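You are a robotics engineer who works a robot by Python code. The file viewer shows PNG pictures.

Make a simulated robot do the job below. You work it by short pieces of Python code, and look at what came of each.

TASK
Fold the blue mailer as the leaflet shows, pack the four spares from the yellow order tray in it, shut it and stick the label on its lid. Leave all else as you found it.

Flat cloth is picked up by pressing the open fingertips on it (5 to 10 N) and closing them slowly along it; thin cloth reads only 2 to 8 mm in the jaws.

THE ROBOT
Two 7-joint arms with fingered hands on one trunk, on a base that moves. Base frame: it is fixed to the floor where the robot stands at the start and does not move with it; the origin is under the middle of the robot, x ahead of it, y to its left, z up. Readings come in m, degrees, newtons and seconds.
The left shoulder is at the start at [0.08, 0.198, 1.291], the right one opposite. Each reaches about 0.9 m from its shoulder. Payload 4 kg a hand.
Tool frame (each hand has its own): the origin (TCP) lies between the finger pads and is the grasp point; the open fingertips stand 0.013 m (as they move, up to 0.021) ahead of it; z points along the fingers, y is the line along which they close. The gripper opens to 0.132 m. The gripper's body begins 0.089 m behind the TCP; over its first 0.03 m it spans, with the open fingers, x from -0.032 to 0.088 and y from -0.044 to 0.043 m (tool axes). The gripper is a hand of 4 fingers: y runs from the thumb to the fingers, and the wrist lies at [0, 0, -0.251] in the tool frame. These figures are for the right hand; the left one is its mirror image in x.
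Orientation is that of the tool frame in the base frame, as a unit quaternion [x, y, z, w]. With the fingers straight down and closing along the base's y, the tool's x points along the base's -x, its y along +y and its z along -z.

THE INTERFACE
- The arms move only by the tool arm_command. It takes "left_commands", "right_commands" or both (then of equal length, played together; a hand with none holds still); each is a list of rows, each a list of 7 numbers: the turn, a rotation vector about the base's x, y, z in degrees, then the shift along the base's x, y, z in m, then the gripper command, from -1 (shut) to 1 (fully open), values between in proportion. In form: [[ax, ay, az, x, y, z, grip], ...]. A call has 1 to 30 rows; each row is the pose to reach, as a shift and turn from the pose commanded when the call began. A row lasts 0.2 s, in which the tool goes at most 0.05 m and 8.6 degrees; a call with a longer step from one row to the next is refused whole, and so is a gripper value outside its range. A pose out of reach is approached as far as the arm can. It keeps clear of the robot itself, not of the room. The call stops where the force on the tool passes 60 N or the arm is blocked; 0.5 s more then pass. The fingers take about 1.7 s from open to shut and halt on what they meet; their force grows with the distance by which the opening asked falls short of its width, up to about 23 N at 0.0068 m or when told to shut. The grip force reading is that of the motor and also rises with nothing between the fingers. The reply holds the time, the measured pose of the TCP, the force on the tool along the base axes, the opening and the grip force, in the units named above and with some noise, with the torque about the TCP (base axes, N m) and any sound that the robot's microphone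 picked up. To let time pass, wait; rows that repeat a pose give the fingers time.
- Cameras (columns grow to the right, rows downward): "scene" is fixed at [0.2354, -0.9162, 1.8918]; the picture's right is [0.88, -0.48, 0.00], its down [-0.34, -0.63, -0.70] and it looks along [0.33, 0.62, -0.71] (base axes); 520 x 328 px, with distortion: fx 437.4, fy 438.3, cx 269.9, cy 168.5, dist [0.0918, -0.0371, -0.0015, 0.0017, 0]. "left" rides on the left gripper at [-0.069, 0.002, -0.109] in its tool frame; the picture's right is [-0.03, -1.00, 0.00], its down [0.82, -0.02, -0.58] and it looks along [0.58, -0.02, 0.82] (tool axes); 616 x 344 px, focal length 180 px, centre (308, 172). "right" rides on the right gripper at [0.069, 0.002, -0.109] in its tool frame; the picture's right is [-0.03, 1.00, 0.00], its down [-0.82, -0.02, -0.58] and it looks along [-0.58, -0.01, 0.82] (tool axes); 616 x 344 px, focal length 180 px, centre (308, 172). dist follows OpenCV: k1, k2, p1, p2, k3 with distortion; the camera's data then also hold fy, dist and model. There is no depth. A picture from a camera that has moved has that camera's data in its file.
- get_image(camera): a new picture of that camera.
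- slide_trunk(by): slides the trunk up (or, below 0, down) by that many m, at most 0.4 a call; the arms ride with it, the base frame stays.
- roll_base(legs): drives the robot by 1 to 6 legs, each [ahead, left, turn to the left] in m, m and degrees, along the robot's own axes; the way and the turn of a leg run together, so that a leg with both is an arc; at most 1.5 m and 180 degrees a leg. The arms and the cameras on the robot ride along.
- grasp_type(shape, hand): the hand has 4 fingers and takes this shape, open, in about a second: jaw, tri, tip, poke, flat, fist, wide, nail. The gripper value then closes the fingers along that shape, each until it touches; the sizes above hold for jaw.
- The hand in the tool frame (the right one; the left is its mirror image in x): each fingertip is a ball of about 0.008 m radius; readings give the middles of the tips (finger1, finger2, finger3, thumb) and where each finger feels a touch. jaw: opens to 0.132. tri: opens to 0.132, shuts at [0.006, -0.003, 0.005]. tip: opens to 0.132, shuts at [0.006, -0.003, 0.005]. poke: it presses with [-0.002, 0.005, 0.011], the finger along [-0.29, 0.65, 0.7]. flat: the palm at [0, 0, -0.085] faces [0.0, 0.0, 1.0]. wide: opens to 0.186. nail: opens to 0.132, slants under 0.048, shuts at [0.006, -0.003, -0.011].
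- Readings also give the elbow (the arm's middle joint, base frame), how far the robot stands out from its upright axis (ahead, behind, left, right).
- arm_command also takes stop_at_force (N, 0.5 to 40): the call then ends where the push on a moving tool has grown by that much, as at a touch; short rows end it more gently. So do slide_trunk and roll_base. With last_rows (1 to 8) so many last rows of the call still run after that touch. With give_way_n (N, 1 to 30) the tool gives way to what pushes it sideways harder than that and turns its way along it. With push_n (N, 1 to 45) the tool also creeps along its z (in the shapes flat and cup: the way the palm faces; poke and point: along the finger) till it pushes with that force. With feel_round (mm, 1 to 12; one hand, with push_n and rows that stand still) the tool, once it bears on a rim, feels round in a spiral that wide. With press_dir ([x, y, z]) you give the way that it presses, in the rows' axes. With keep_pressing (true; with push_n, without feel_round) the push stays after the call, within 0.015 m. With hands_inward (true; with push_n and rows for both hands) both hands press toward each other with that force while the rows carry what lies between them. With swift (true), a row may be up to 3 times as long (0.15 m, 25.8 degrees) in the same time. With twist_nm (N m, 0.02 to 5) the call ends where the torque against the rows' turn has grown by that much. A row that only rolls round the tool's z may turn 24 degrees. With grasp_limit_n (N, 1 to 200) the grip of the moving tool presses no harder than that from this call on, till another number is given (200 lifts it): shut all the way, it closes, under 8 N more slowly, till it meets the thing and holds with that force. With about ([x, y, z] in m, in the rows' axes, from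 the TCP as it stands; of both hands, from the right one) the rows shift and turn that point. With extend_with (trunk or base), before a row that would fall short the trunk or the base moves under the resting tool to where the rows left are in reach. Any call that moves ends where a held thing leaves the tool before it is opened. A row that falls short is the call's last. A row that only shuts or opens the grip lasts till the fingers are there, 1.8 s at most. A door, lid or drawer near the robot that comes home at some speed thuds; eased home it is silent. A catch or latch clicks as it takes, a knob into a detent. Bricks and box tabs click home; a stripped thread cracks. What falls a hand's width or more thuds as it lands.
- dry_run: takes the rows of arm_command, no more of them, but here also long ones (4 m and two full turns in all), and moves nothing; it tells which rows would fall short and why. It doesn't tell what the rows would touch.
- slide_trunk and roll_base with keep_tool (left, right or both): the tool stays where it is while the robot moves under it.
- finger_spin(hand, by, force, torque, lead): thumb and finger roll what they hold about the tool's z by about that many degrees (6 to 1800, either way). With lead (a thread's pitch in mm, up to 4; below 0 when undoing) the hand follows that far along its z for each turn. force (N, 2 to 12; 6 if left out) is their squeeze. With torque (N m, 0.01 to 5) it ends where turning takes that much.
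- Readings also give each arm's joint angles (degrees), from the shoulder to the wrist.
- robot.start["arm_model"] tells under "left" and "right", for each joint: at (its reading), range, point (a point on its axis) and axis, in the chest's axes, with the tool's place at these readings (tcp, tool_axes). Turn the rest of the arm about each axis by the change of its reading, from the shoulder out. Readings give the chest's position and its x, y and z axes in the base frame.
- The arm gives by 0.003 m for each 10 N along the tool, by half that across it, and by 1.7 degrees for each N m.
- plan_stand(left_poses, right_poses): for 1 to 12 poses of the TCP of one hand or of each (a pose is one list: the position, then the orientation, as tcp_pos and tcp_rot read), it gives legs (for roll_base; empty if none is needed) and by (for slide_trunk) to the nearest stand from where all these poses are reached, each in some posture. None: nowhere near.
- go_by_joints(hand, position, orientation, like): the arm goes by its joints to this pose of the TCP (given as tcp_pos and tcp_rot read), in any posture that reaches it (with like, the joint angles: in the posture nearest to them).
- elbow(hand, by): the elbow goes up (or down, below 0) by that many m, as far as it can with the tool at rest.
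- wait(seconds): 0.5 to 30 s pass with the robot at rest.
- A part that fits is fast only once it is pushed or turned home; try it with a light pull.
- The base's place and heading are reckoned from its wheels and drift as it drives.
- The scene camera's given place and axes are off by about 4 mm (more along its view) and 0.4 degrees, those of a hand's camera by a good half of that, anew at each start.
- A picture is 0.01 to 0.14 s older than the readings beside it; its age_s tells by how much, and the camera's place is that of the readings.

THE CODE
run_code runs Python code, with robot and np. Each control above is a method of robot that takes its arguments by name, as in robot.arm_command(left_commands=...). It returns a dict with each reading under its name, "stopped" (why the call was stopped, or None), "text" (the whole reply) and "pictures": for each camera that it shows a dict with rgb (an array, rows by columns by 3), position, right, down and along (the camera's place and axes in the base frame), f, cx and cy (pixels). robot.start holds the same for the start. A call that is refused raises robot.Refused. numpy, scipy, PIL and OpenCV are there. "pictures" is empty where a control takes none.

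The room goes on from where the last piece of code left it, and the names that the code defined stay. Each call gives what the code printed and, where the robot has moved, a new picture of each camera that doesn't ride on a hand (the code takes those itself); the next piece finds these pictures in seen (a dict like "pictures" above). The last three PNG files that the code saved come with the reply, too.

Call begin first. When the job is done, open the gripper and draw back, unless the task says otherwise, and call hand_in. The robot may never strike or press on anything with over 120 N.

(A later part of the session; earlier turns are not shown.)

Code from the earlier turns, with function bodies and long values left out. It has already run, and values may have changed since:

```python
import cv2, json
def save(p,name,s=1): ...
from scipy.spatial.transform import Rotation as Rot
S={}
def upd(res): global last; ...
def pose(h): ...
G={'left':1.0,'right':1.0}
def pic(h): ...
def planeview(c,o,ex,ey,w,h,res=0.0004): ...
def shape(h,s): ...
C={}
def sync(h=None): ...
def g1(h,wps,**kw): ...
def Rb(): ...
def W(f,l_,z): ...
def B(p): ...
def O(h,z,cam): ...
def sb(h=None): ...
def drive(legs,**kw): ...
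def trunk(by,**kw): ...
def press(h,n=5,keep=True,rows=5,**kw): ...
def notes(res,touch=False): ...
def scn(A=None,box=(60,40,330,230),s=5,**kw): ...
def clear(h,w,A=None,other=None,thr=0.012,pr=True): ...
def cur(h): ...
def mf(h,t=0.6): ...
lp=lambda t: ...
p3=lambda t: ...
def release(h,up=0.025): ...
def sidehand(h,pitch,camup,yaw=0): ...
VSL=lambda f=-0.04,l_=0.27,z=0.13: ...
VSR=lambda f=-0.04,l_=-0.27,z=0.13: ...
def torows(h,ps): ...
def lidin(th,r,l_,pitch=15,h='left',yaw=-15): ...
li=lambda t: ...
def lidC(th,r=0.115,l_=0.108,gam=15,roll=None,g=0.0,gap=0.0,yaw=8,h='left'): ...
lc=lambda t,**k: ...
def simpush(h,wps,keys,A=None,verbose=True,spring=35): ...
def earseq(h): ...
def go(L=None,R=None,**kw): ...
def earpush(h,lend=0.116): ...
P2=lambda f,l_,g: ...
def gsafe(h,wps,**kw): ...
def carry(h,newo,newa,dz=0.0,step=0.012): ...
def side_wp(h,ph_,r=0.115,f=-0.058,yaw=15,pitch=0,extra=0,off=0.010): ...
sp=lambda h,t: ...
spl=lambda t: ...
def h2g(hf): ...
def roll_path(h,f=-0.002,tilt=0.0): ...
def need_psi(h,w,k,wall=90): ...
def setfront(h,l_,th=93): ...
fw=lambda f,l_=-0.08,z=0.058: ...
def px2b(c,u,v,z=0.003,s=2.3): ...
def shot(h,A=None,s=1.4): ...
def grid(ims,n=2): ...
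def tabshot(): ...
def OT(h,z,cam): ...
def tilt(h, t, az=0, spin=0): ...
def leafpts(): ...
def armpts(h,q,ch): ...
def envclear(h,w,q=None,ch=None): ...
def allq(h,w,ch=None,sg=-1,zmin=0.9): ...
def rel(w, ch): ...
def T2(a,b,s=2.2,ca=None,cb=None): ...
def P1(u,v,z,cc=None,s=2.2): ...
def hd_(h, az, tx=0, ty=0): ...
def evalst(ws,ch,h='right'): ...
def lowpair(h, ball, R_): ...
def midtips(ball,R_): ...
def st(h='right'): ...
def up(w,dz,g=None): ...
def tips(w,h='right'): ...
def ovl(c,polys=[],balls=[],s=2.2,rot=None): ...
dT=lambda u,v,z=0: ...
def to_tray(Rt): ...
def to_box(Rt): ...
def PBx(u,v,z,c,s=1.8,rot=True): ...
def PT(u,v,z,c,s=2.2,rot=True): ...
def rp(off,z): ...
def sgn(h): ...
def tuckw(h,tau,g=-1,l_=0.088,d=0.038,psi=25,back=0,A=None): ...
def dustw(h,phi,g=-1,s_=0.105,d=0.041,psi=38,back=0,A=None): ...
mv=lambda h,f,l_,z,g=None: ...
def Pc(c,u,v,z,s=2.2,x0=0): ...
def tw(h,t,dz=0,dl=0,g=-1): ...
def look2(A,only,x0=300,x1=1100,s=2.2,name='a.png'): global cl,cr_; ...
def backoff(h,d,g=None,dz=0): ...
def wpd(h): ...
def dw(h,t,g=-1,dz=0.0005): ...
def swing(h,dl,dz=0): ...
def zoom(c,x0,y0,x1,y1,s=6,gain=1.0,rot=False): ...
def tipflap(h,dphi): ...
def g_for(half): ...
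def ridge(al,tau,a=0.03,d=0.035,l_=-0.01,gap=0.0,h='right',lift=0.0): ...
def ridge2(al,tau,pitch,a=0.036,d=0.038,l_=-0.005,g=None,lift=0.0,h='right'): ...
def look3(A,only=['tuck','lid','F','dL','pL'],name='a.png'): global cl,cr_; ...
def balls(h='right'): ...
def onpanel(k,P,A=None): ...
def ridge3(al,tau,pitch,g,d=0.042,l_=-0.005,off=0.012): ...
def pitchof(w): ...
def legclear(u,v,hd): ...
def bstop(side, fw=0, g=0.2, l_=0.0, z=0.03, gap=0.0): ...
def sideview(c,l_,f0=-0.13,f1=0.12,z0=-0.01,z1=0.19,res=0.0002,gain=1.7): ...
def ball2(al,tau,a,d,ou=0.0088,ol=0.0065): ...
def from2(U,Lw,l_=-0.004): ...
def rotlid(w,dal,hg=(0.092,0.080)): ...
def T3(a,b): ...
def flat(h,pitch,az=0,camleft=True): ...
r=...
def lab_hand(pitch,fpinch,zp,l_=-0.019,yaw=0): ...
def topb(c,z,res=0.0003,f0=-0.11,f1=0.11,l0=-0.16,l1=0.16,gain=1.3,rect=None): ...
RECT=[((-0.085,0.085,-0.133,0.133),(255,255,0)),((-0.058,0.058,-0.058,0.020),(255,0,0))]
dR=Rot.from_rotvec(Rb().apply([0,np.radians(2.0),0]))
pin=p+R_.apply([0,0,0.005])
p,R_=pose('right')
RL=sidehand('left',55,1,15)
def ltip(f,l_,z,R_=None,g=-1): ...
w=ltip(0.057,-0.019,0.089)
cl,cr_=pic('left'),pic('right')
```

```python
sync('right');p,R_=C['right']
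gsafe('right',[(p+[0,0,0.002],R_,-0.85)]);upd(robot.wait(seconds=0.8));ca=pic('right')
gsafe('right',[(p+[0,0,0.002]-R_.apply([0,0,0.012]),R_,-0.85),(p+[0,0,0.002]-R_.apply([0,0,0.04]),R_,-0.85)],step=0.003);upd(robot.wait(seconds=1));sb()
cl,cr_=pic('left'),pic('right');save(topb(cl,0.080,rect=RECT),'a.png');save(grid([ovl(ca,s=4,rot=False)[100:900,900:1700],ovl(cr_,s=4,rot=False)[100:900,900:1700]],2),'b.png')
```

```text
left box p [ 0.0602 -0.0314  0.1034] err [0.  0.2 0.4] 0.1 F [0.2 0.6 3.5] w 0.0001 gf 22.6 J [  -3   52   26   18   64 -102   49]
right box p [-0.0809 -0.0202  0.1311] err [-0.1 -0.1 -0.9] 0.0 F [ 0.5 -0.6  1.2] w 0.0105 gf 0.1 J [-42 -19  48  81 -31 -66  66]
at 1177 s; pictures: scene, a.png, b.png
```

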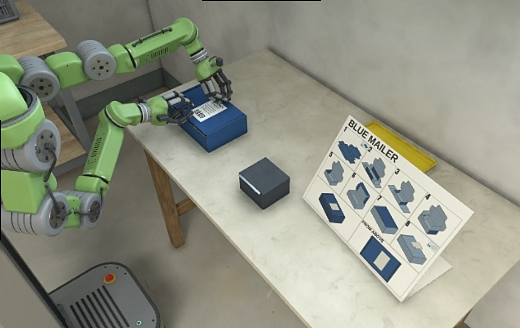

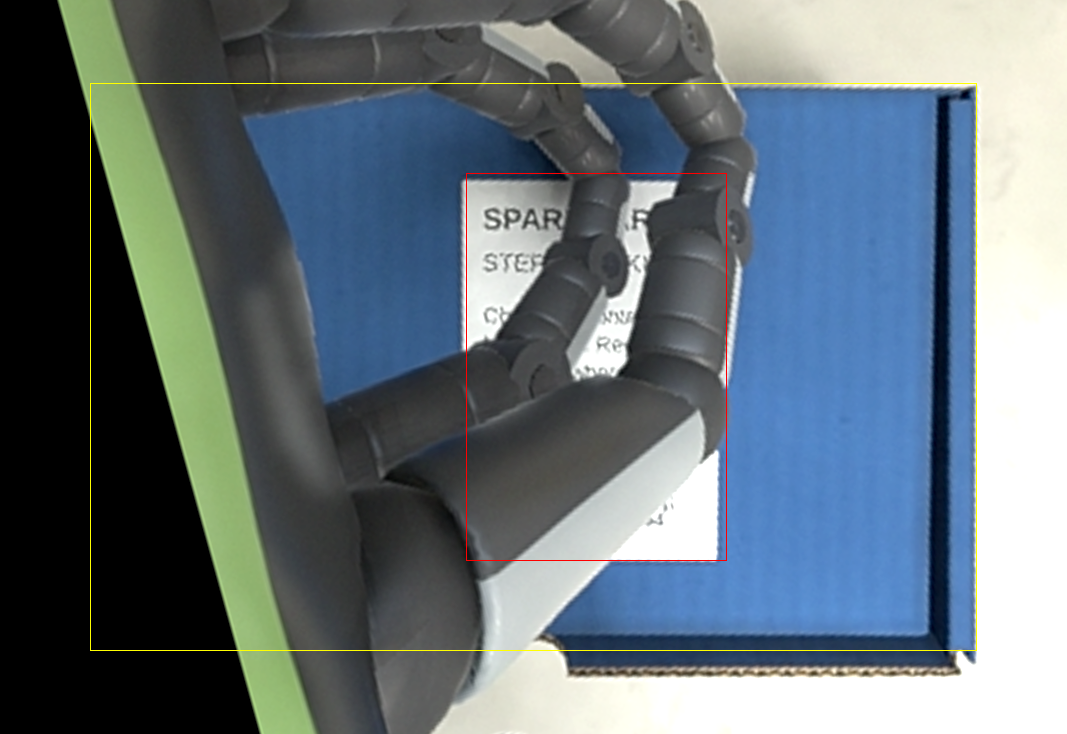

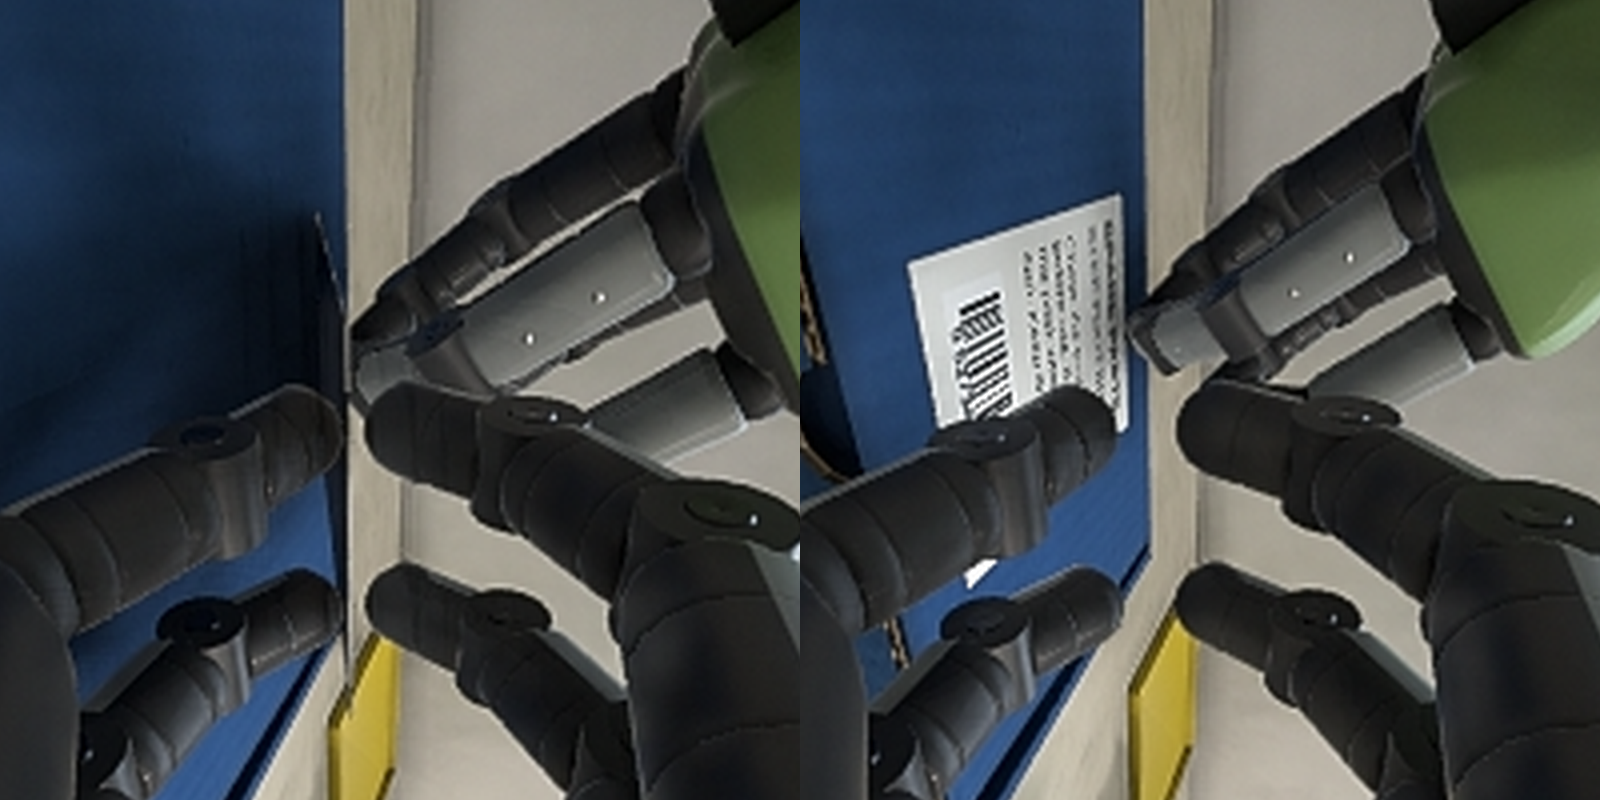

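```python
g1('right',[(W(-0.12,-0.10,0.17),C['right'][1],0),(W(-0.13,-0.27,0.18),flat('right',35,10),0)],step=0.025,astep=4)
sync('left');g1('left',[mv('left',0,0,-0.002)],step=0.001,stop_at_force=5);print(mf('left',1.5))
sync('left');g1('left',[mv('left',0,0,0.01)],step=0.003);g1('left',[mv('left',0,0,0.04,0.3)])
trunk(0.09);drive([[0.08,0,0]]);sb()
RV=O('left',[0,0,-1],[0,1,0])
r=allq('left',(W(0,-0.019,0.093),RV));print(r[0].round(),r[1])
g1('left',[(W(0.0,-0.019,0.15),RV,0.3)],step=0.025,astep=5);sb('left')
cl=pic('left');save(topb(cl,0.079,rect=RECT),'a.png')
```

```text
>> stopped in row 11 (right hand): the arm was blocked (arm near the robot's body); the commanded pose is now the measured one
Traceback (most recent call last):
  File "code208", line 2, in <module>
    g1('right',[(W(-0.12,-0.10,0.17),C['right'][1],0),(W(-0.13,-0.27,0.18),flat('right',35,10),0)],step=0.025,astep=4)
    ~~^^^^^^^^^^^^^^^^^^^^^^^^^^^^^^^^^^^^^^^^^^^^^^^^^^^^^^^^^^^^^^^^^^^^^^^^^^^^^^^^^^^^^^^^^^^^^^^^^^^^^^^^^^^^^^^^
  File "code18", line 55, in g1
    def g1(h,wps,**kw): return go(**{('L' if h=='left' else 'R'):wps},**kw)
                               ~~^^^^^^^^^^^^^^^^^^^^^^^^^^^^^^^^^^^^^^^^^^
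  File "code72", line 5, in go
    if (res['stopped'] and not ('stop_at_force' in kw and 'changed by as much' in res['stopped'])) or 'out of reach' in res['text']: raise RuntimeError('unexpected stop')
                                                                                                                                     ^^^^^^^^^^^^^^^^^^^^^^^^^^^^^^^^^^^^^
RuntimeError: unexpected stop
at 1180 s; pictures: scene
```

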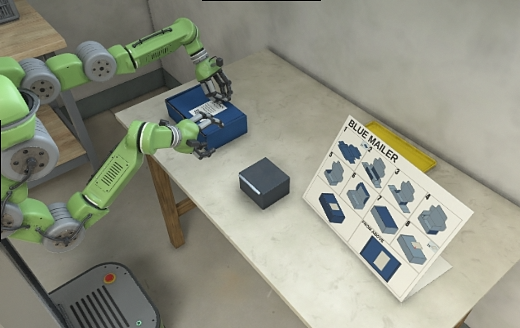

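```python
sync('right');G['right']=0;sb('right')
g1('right',[(W(-0.06,-0.25,0.19),flat('right',45,0),0)],step=0.02,astep=4);sb('right')
sync('left');g1('left',[mv('left',0,0,-0.002)],step=0.001,stop_at_force=5);print(mf('left',1.5))
sync('left');g1('left',[mv('left',0,0,0.01)],step=0.003);g1('left',[mv('left',0,0,0.04,0.3)])
trunk(0.09);drive([[0.08,0,0]]);sb()
RV=O('left',[0,0,-1],[0,1,0])
r=allq('left',(W(0,-0.019,0.093),RV));print(r[0].round(),r[1])
```

```text
right box p [-0.1269 -0.239   0.1777] err [0. 0. 0.] 0.0 F [-0.1  0.2  0.1] w 0.0656 gf 0.1 J [  3 -42  64 106  34 -83  15]
right box p [-0.0594 -0.25    0.1913] err [0.6 0.  1.3] 0.1 F [-0.2  0.4 -0.7] w 0.0656 gf 0.0 J [  -1  -22   75   78   32 -104   34]
[ 0.1 -0.3  3.3]
base [0.07, 0.1227, 11.0]
left box p [ 0.1415 -0.0275  0.2429] err [0. 0. 0.] 0.0 F [ 0.5 -0.5 -0.1] w 0.0833 gf 0.1 J [  -3   52   34   16   68 -109   56]
right box p [ 0.0235 -0.2473  0.2797] err [0. 0. 0.] 0.0 F [-1.3  0.1 -0.2] w 0.0656 gf 0.1 J [  -2  -22   76   78   32 -105   34]
[ -17.   20.   43.   41.   47. -130. -116.] 33.54717521674351
at 1189 s; pictures: scene
```

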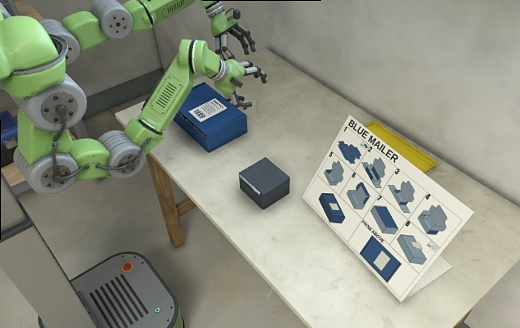

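```python
RV=O('left',[0,0,-1],[0,-1,0])
go(L=[(W(0.0,-0.019,0.16),RV,0.3)],R=[mv('right',0,-0.05,0)],step=0.025,astep=5);sb('left')
cl=pic('left');save(topb(cl,0.079,rect=RECT),'a.png');print(clear('left',cur('left'),None,cur('right')))
```

```text
left box p [-0.0013 -0.0195  0.161 ] err [-1.3 -0.5  1. ] 0.2 F [-0.6 -0.2  0. ] w 0.0833 gf 0.1 J [ -17   19   66   20   49 -132   66]
{}
at 1192 s; pictures: scene, a.png
```

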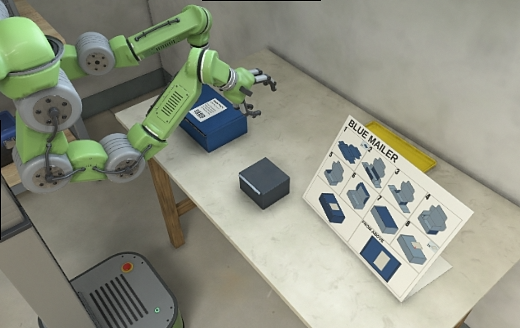

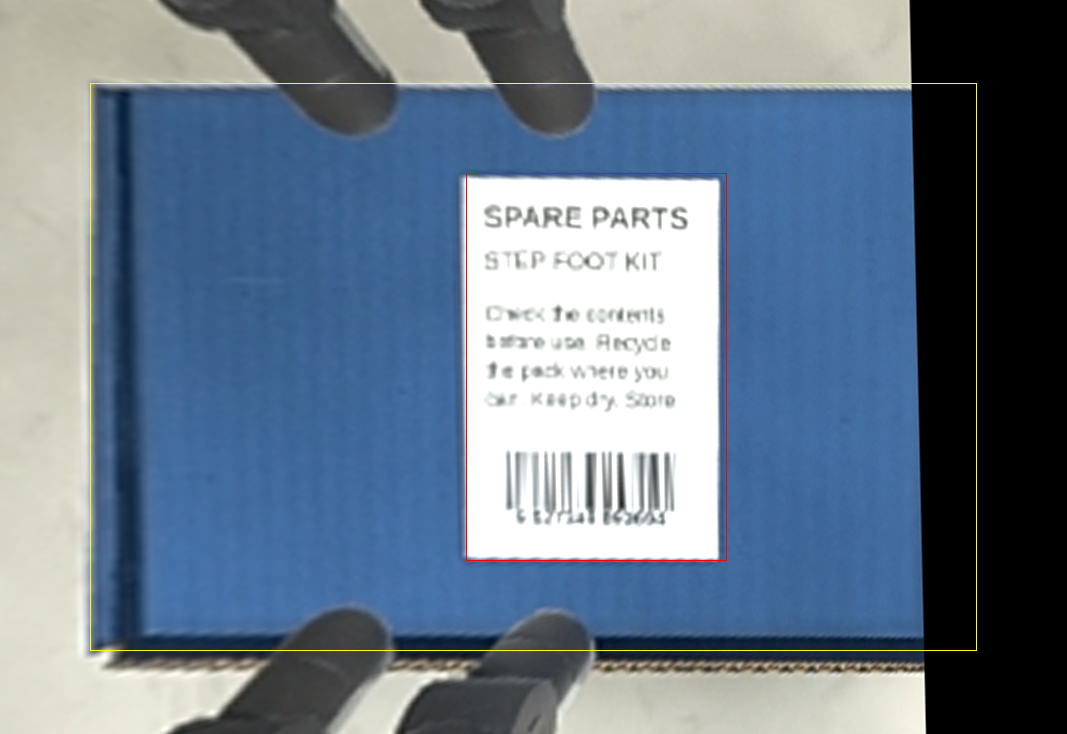

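```python
RV2=Rot.from_rotvec(Rb().apply([0,np.radians(-1.2),0]))*RV
def dab(l_,g,n=14,f=0.0):
    sync('left');g1('left',[(W(f,l_,0.10),RV2,g)],step=0.015);upd(robot.wait(seconds=0.5));sync('left')
    gsafe('left',[(W(f,l_,0.087),RV2,g)],step=0.002,stop_at_force=3)
    press('left',n,keep=False,rows=10);t=last.get('left_touch');print(l_,g,'F',np.round(S['left_force'],1),'touch',t and [x is not None for x in t],'z',balls('left')[:,2].round(4),'f',balls('left')[:,0].round(3))
    release('left',0.008)
dab(-0.0185,-0.85);dab(-0.0185,-0.35);dab(-0.0185,0.25)
cl=pic('left');save(topb(cl,0.079,rect=RECT),'a.png')
```

```text
>> stopped in row 6 (left hand): the force on the tool changed by as much as was asked; the commanded pose now lies on the row's line, as far along as the tool got
-0.0185 -0.85 F [-4.5 -0.4 13.4] touch [True, True, True, True] z [0.088  0.0878 0.0866 0.0867] f [ 0.015  0.015 -0.011 -0.011]
  >> stopped in row 6 (left hand): the force on the tool changed by as much as was asked; the commanded pose now lies on the row's line, as far along as the tool got
-0.0185 -0.35 F [-2.9  0.1 14. ] touch [True, True, True, False] z [0.0895 0.0893 0.088  0.0879] f [ 0.029  0.029 -0.029 -0.028]
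  >> stopped in row 6 (left hand): the force on the tool changed by as much as was asked; the commanded pose now lies on the row's line, as far along as the tool got
-0.0185 0.25 F [-3.4  1.4 13.8] touch [True, False, True, False] z [0.0895 0.089  0.0861 0.0858] f [ 0.049  0.05  -0.05  -0.048]
at 1211 s; pictures: scene, a.png
```

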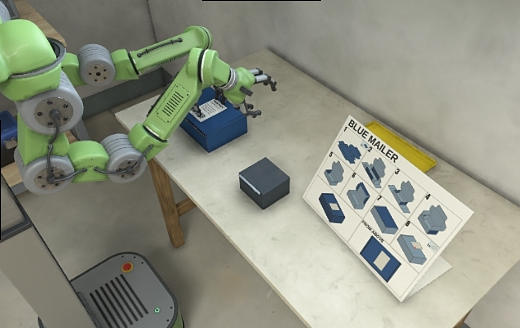

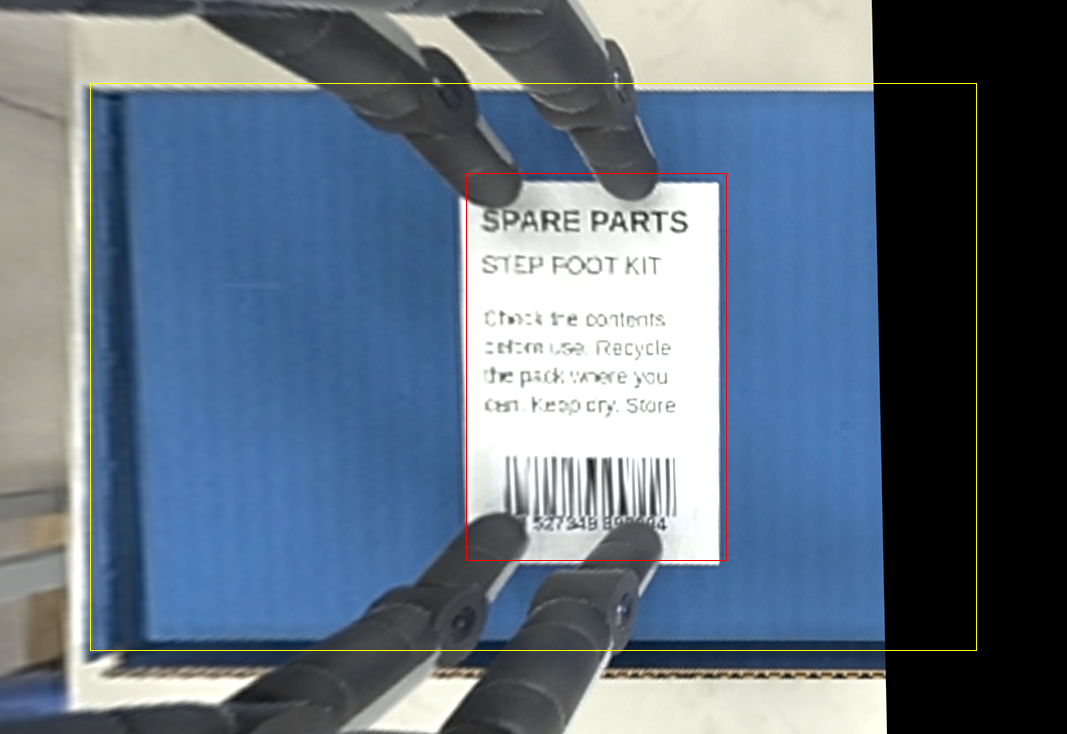

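```python
def smooth(l_,n=12):
    g=-0.9;sync('left');g1('left',[(W(-0.001,l_,0.102),RV2,g)],step=0.015);upd(robot.wait(seconds=0.8));sync('left')
    gsafe('left',[(W(-0.001,l_,0.087),RV2,g)],step=0.002,stop_at_force=3)
    press('left',n,keep=False,rows=6)
    rows=[[0,0,0,0,0,0,float(x)] for x in np.linspace(-0.82,0.28,16)]+[[0,0,0,0,0,0,0.28]]*6
    res=upd(robot.arm_command(left_commands=rows,push_n=n));notes(res);G['left']=0.28;t=last.get('left_touch')
    print(l_,'F',np.round(S['left_force'],1),'touch',t and [x is not None for x in t],'z',balls('left')[:,2].round(4),'f',balls('left')[:,0].round(3),'l',balls('left')[:,1].round(3))
    release('left',0.008)
smooth(-0.006)
cl=pic('left');save(topb(cl,0.079,rect=RECT),'a.png')
```

```text
>> stopped in row 7 (left hand): the force on the tool changed by as much as was asked; the commanded pose now lies on the row's line, as far along as the tool got
-0.006 F [-1.7 -0.6 10.5] touch [False, True, False, True] z [0.0878 0.0878 0.085  0.0837] f [ 0.059  0.058 -0.062 -0.05 ] l [-0.024  0.012  0.011 -0.025]
  >> stopped in row 2 (left hand): the held thing left the tool; the commanded pose is now the measured one
Traceback (most recent call last):
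  File "code212", line 9, in smooth
    release('left',0.008)
    ~~~~~~~^^^^^^^^^^^^^^
  File "code49", line 4, in release
    g1(h,[(p-R_.apply([0,0,1])*(up+F*0.00045),)],step=0.012,check=False);sync(h)
    ~~^^^^^^^^^^^^^^^^^^^^^^^^^^^^^^^^^^^^^^^^^^^^^^^^^^^^^^^^^^^^^^^^^^
  File "code18", line 55, in g1
    def g1(h,wps,**kw): return go(**{('L' if h=='left' else 'R'):wps},**kw)
                               ~~^^^^^^^^^^^^^^^^^^^^^^^^^^^^^^^^^^^^^^^^^^
  File "code72", line 5, in go
    if (res['stopped'] and not ('stop_at_force' in kw and 'changed by as much' in res['stopped'])) or 'out of reach' in res['text']: raise RuntimeError('unexpected stop')
                                                                                                                                     ^^^^^^^^^^^^^^^^^^^^^^^^^^^^^^^^^^^^^
RuntimeError: unexpected stop
at 1226 s; pictures: scene
```

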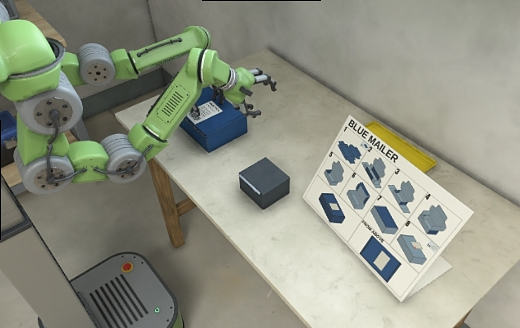

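```python
sync('left');sb('left');gsafe('left',[(W(-0.001,-0.019,0.125),RV2,0.6)],step=0.01)
cl=pic('left');save(topb(cl,0.079,rect=RECT),'a.png')
```

```text
left box p [-0.001  -0.0066  0.0924] err [0. 0. 0.] 0.0 F [-1.5  0.7  3.1] w 0.0828 gf 0.1 J [ -16   16   60   24   41 -121   57]
at 1227 s; pictures: scene, a.png
```

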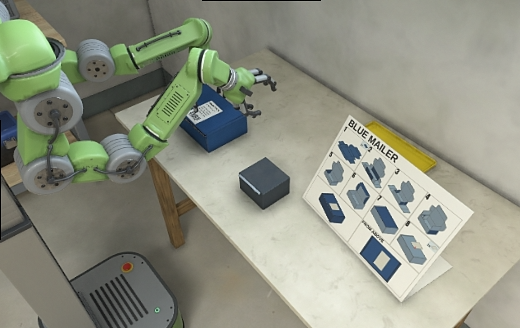

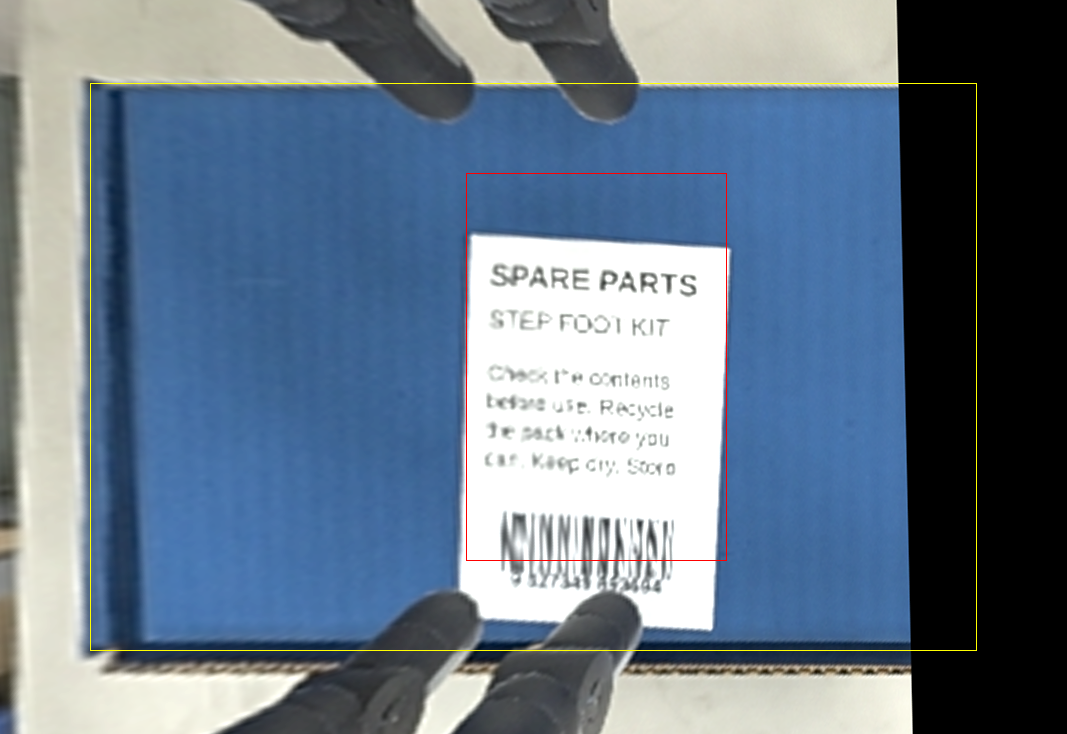

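```python
def labpose(c,z=0.0785,show=None):
    res=0.0003;f1,l1=0.11,0.16
    im=planeview(c,W(f1,l1,z),Rb().apply([0,-1,0]),Rb().apply([-1,0,0]),0.32,0.22,res).astype(int)
    m=((im.min(2)>140)&(im[:,:,2]-im[:,:,0]<40)).astype(np.uint8);m[:,:330]=0;m[:,860:]=0;m[:100]=0;m[640:]=0
    m=cv2.morphologyEx(m,cv2.MORPH_CLOSE,np.ones((25,25)));cs_=max(cv2.findContours(m,cv2.RETR_EXTERNAL,cv2.CHAIN_APPROX_NONE)[0],key=cv2.contourArea)
    (x,y),(w,h),a=cv2.minAreaRect(cs_)
    if w>h: w,h,a=h,w,a-90
    return dict(f=round(f1-y*res,4),l=round(l1-x*res,4),w=round(w*res,4),h=round(h*res,4),a=round(-((a+90)%180-90),1))
print(labpose(cl))
shape('left','poke');print(S['left_fingertips'],S['left_grip_width'])
cl=pic('left');save(ovl(cl,s=2),'a.png');save(scn(box=(150,20,300,170),s=6,only=[]),'b.png')
```

```text
{'f': -0.0197, 'l': -0.0172, 'w': 0.078, 'h': 0.1153, 'a': -2.6}
[[-0.0184, 0.0088, -0.0314], [0.0181, 0.0103, -0.0304], [0.0177, -0.0094, -0.0308], [-0.0023, 0.0021, 0.0055]] 0.0
at 1229 s; pictures: scene, a.png, b.png
```

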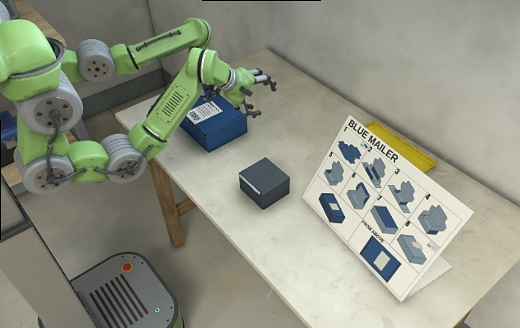

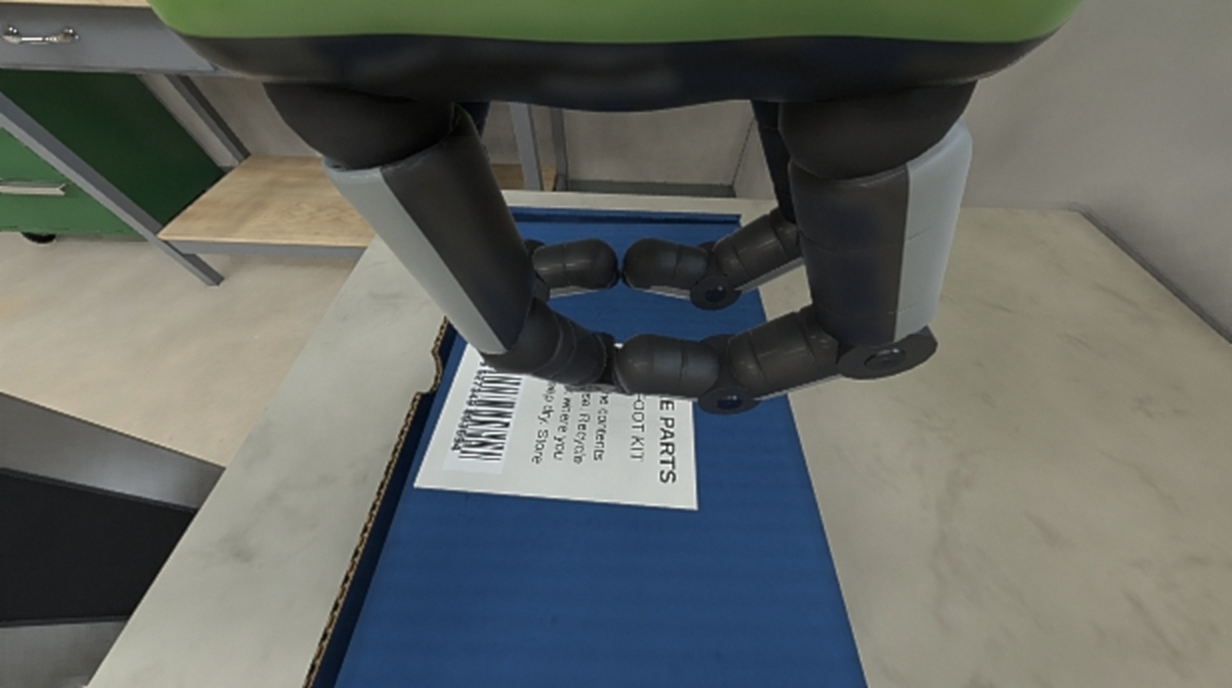

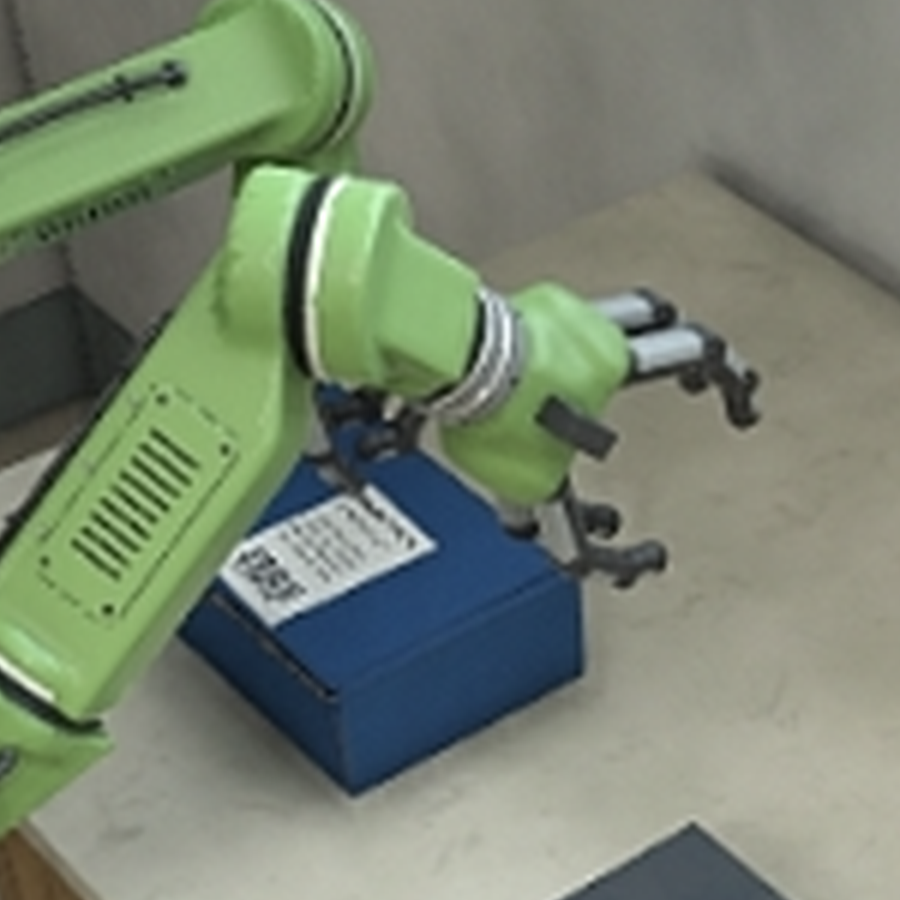

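```python
TP=np.array([-0.0023,0.0021,0.0055])
def pk(f,l_,z,R_=None):
    R_=RV2 if R_ is None else R_
    return (W(f,l_,z)-R_.apply(TP),R_,G['left'])
def tipb(): return balls('left')[3].round(4)
sync('left');print(G['left'],S['left_shape'])
g1('left',[pk(0.0,-0.017,0.096)],step=0.01);sync('left')
gsafe('left',[pk(0.0,-0.017,0.083)],step=0.001,stop_at_force=2);print(mf('left',1),tipb())
c0=pic('left')
for i in range(4):
    gsafe('left',[mv('left',0.002,0,0.00005)],step=0.001,check=False);print(mf('left',0.7),tipb())
c1_=pic('left');save(grid([topb(c0,0.0785,rect=RECT,l0=-0.10,l1=0.06),topb(c1_,0.0785,rect=RECT,l0=-0.10,l1=0.06)],2),'a.png')
```

```text
1.0 poke
  >> stopped in row 9 (left hand): the force on the tool changed by as much as was asked; the commanded pose now lies on the row's line, as far along as the tool got
[-0.3  0.  -0.1] [-0.0019 -0.0154  0.0904]
[ 0.1  0.1 -0.2] [-0.0009 -0.0144  0.0902]
[-0.4  0.2  0.4] [ 0.0013 -0.0162  0.0895]
[-0.2 -0.  -0. ] [ 0.0027 -0.0159  0.0901]
[ 0.1  0.3 -0. ] [ 0.007  -0.0149  0.0901]
at 1240 s; pictures: scene, a.png
```

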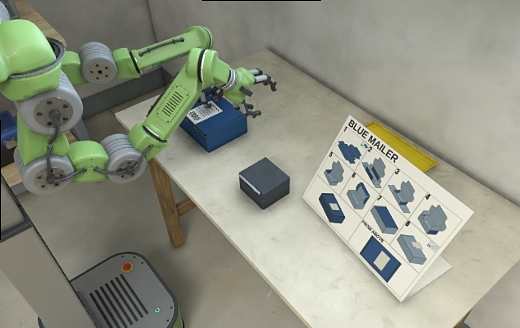

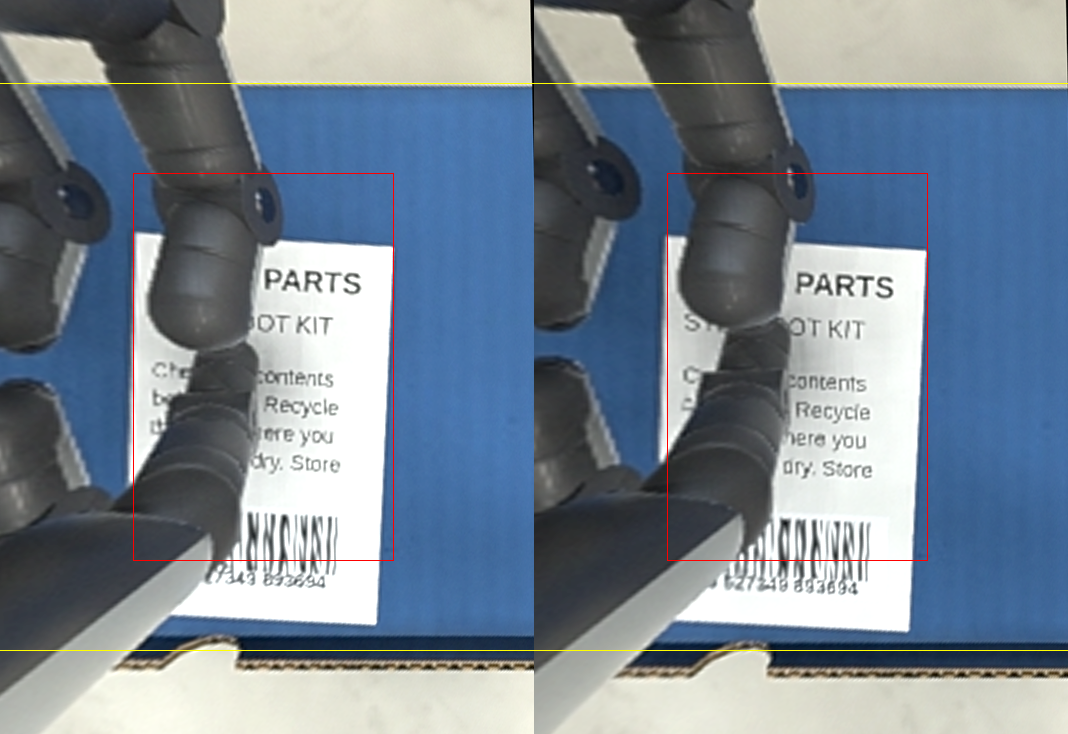

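```python
g1('left',[mv('left',-0.008,-0.001,0)],step=0.004,check=False)
def feel(h,n,dz=0.0007,mx=10):
    for i in range(mx):
        gsafe(h,[mv(h,0,0,-dz)],step=0.001,check=False);F=mf(h,0.8)
        if F[2]>n: break
    print('feel',F,balls(h)[3].round(4));return F
feel('left',2.0)
c0=pic('left')
for i in range(4):
    gsafe('left',[mv('left',0.002,0,0.00005)],step=0.001,check=False);print(mf('left',0.7),tipb())
c1_=pic('left');save(grid([topb(c0,0.0785,rect=RECT,l0=-0.10,l1=0.06),topb(c1_,0.0785,rect=RECT,l0=-0.10,l1=0.06)],2),'a.png')
```

```text
feel [-0.2  0.6  3.5] [-0.0035 -0.0164  0.0881]
[-2.1 -0.3  5.4] [-0.0014 -0.0163  0.088 ]
[-2.1  0.5  5.7] [ 0.0003 -0.015   0.089 ]
[-1.4 -0.4  4. ] [ 0.0029 -0.0154  0.0888]
[-2.1  0.7  5.4] [ 0.005  -0.0159  0.0878]
at 1251 s; pictures: scene, a.png
```

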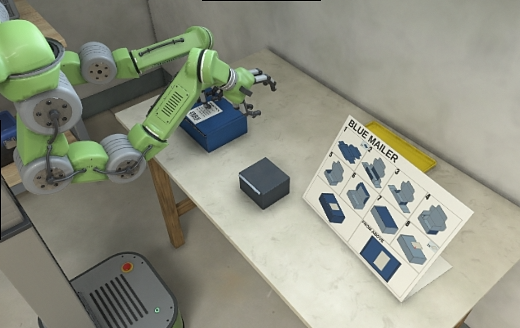

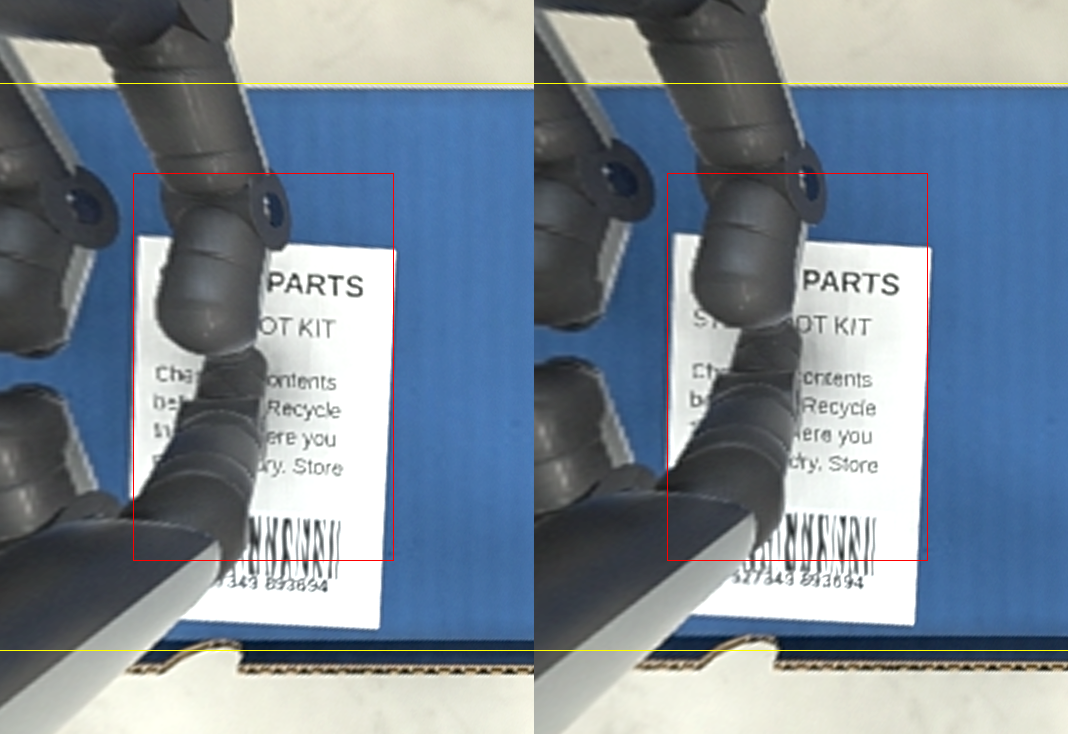

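```python
release('left',0.03);shape('left','jaw');sync('left')
g1('left',[(W(-0.022,-0.017,0.125),RV2,-0.3)],step=0.01);upd(robot.wait(seconds=0.8));sync('left')
c0=pic('left')
g1('left',[(W(-0.022,-0.017,0.097),RV2,-0.3)],step=0.008);sync('left')
feel('left',2.0);print(last.get('left_touch'))
c0=pic('left')
for i in range(4):
    gsafe('left',[mv('left',0.002,0,0.00005)],step=0.001,check=False);print(mf('left',0.7),balls('left').mean(0).round(4))
c1_=pic('left');save(grid([topb(c0,0.0785,rect=RECT,l0=-0.10,l1=0.06),topb(c1_,0.0785,rect=RECT,l0=-0.10,l1=0.06)],2),'a.png')
```

```text
feel [-0.2 -0.   3.9] [-0.0511 -0.0345  0.0845]
[None, [0.0183, 0.03, 0.0149], None, None]
[-1.   0.9  3.5] [-0.02   -0.0181  0.0858]
[-1.9  0.2  4.3] [-0.0195 -0.0167  0.0872]
[-1.5 -0.3  3.6] [-0.0155 -0.0175  0.0862]
[-1.3 -0.2  3.5] [-0.0152 -0.0163  0.0874]
at 1273 s; pictures: scene, a.png
```

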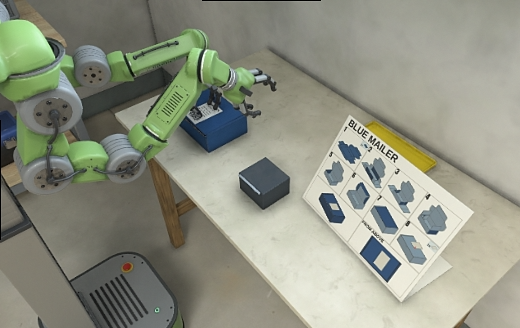

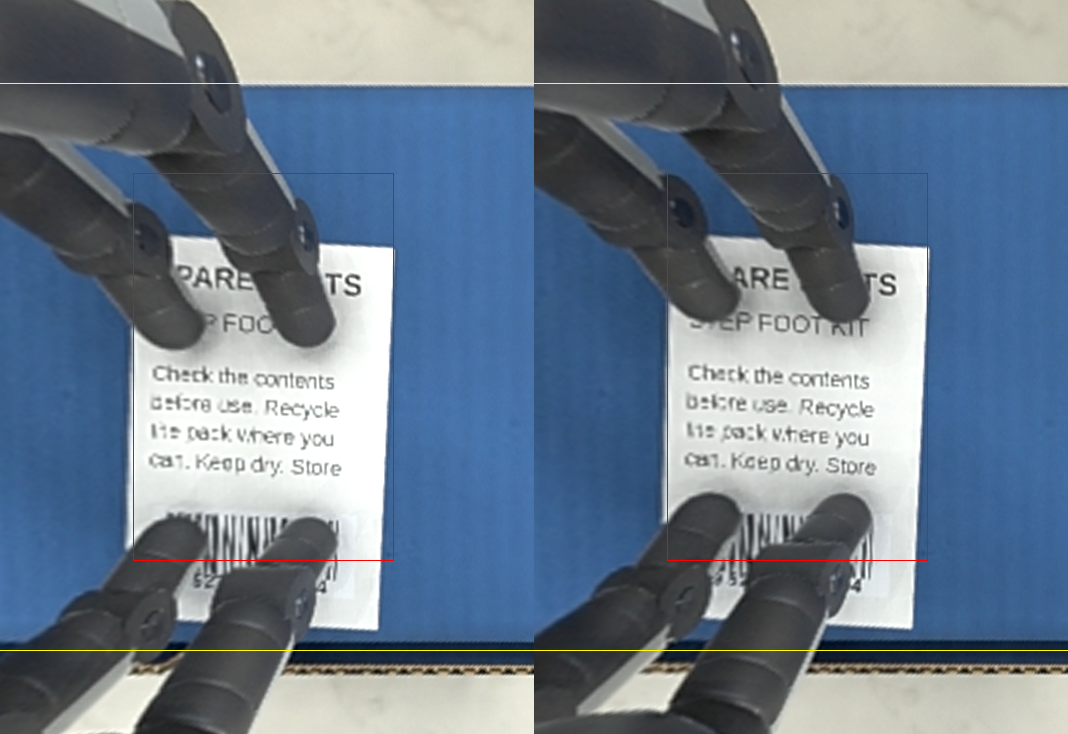

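```python
release('left',0.012)
RP=Rot.from_rotvec(Rb().apply([0,np.radians(-8),0]))*RV
gq=-0.3
def frontpair(f,l_,z,R_=RP,g=gq):
    half=0.029
    c=[R_.apply([0,s*half,0.005]) for s in (1,-1)];c=min(c,key=lambda x:Rb().inv().apply(x)[0])
    return (W(f,l_,z)-c,R_,g)
w=frontpair(-0.084,-0.016,0.092);print(B(tips(w)).round(3))
g1('left',[up(w,0.015),w],step=0.01);sync('left');print(balls('left'))
feel('left',1.5,mx=14);print(balls('left'),last.get('left_touch'))
c0=pic('left');save(ovl(c0,s=4)[300:1200,700:1700],'a.png')
```

```text
[[-0.026 -0.034  0.1  ]
 [-0.084 -0.034  0.092]
 [-0.026  0.002  0.1  ]
 [-0.084  0.002  0.092]]
[[-0.0236 -0.0334  0.1011]
 [-0.0243  0.003   0.102 ]
 [-0.0856  0.0022  0.0933]
 [-0.0847 -0.0337  0.0922]]
feel [-0.4 -0.1  2.8] [-0.0834 -0.0331  0.0845]
[[-0.0223 -0.0329  0.0933]
 [-0.023   0.0035  0.0943]
 [-0.0843  0.0028  0.0856]
 [-0.0834 -0.0331  0.0845]] [None, None, [0.0185, -0.0309, 0.0142], None]
at 1293 s; pictures: scene, a.png
```

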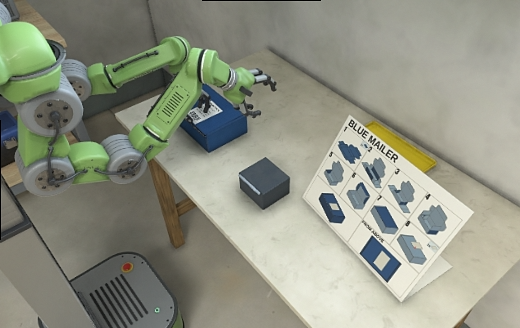

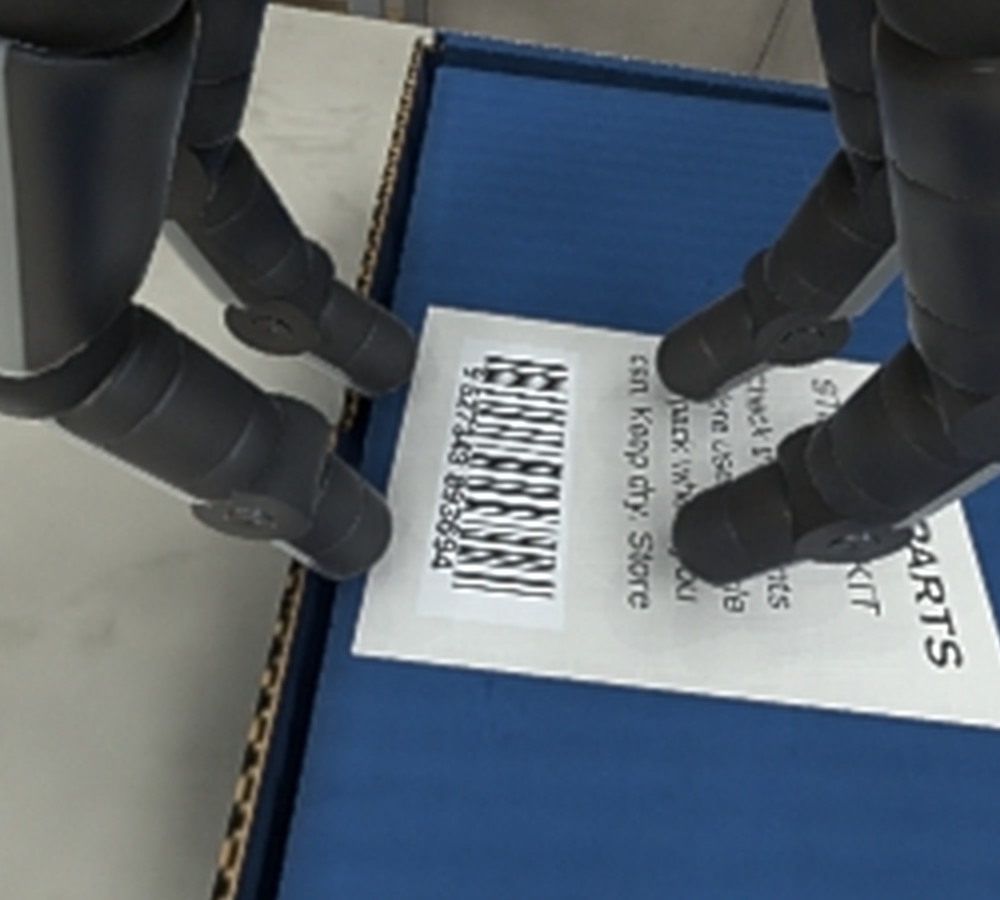

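```python
def slidepush(df,dl=0,n=3,step=0.001):
    N=int(max(abs(df),abs(dl))/step+0.5);d=Rb().apply([df,dl,df*0.02])
    rows=[[0,0,0]+[float(x) for x in d*(i+1)/N]+[float(G['left'])] for i in range(N)]
    res=upd(robot.arm_command(left_commands=rows,push_n=n));notes(res);print('F',Rb().inv().apply(S['left_force']).round(1),balls('left')[2:].round(4).tolist(),last.get('left_touch'))
slidepush(0.009)
c1_=pic('left');save(grid([topb(c0,0.0785,rect=RECT,l0=-0.10,l1=0.06),topb(c1_,0.0785,rect=RECT,l0=-0.10,l1=0.06)],2),'a.png');save(ovl(c1_,s=4)[300:1200,700:1700],'b.png')
```

```text
F [-1.9  1.3  2.8] [[-0.0779, 0.0027, 0.0865], [-0.075, -0.0331, 0.086]] [None, None, [0.0157, -0.0331, 0.0137], None]
at 1295 s; pictures: scene, a.png, b.png
```

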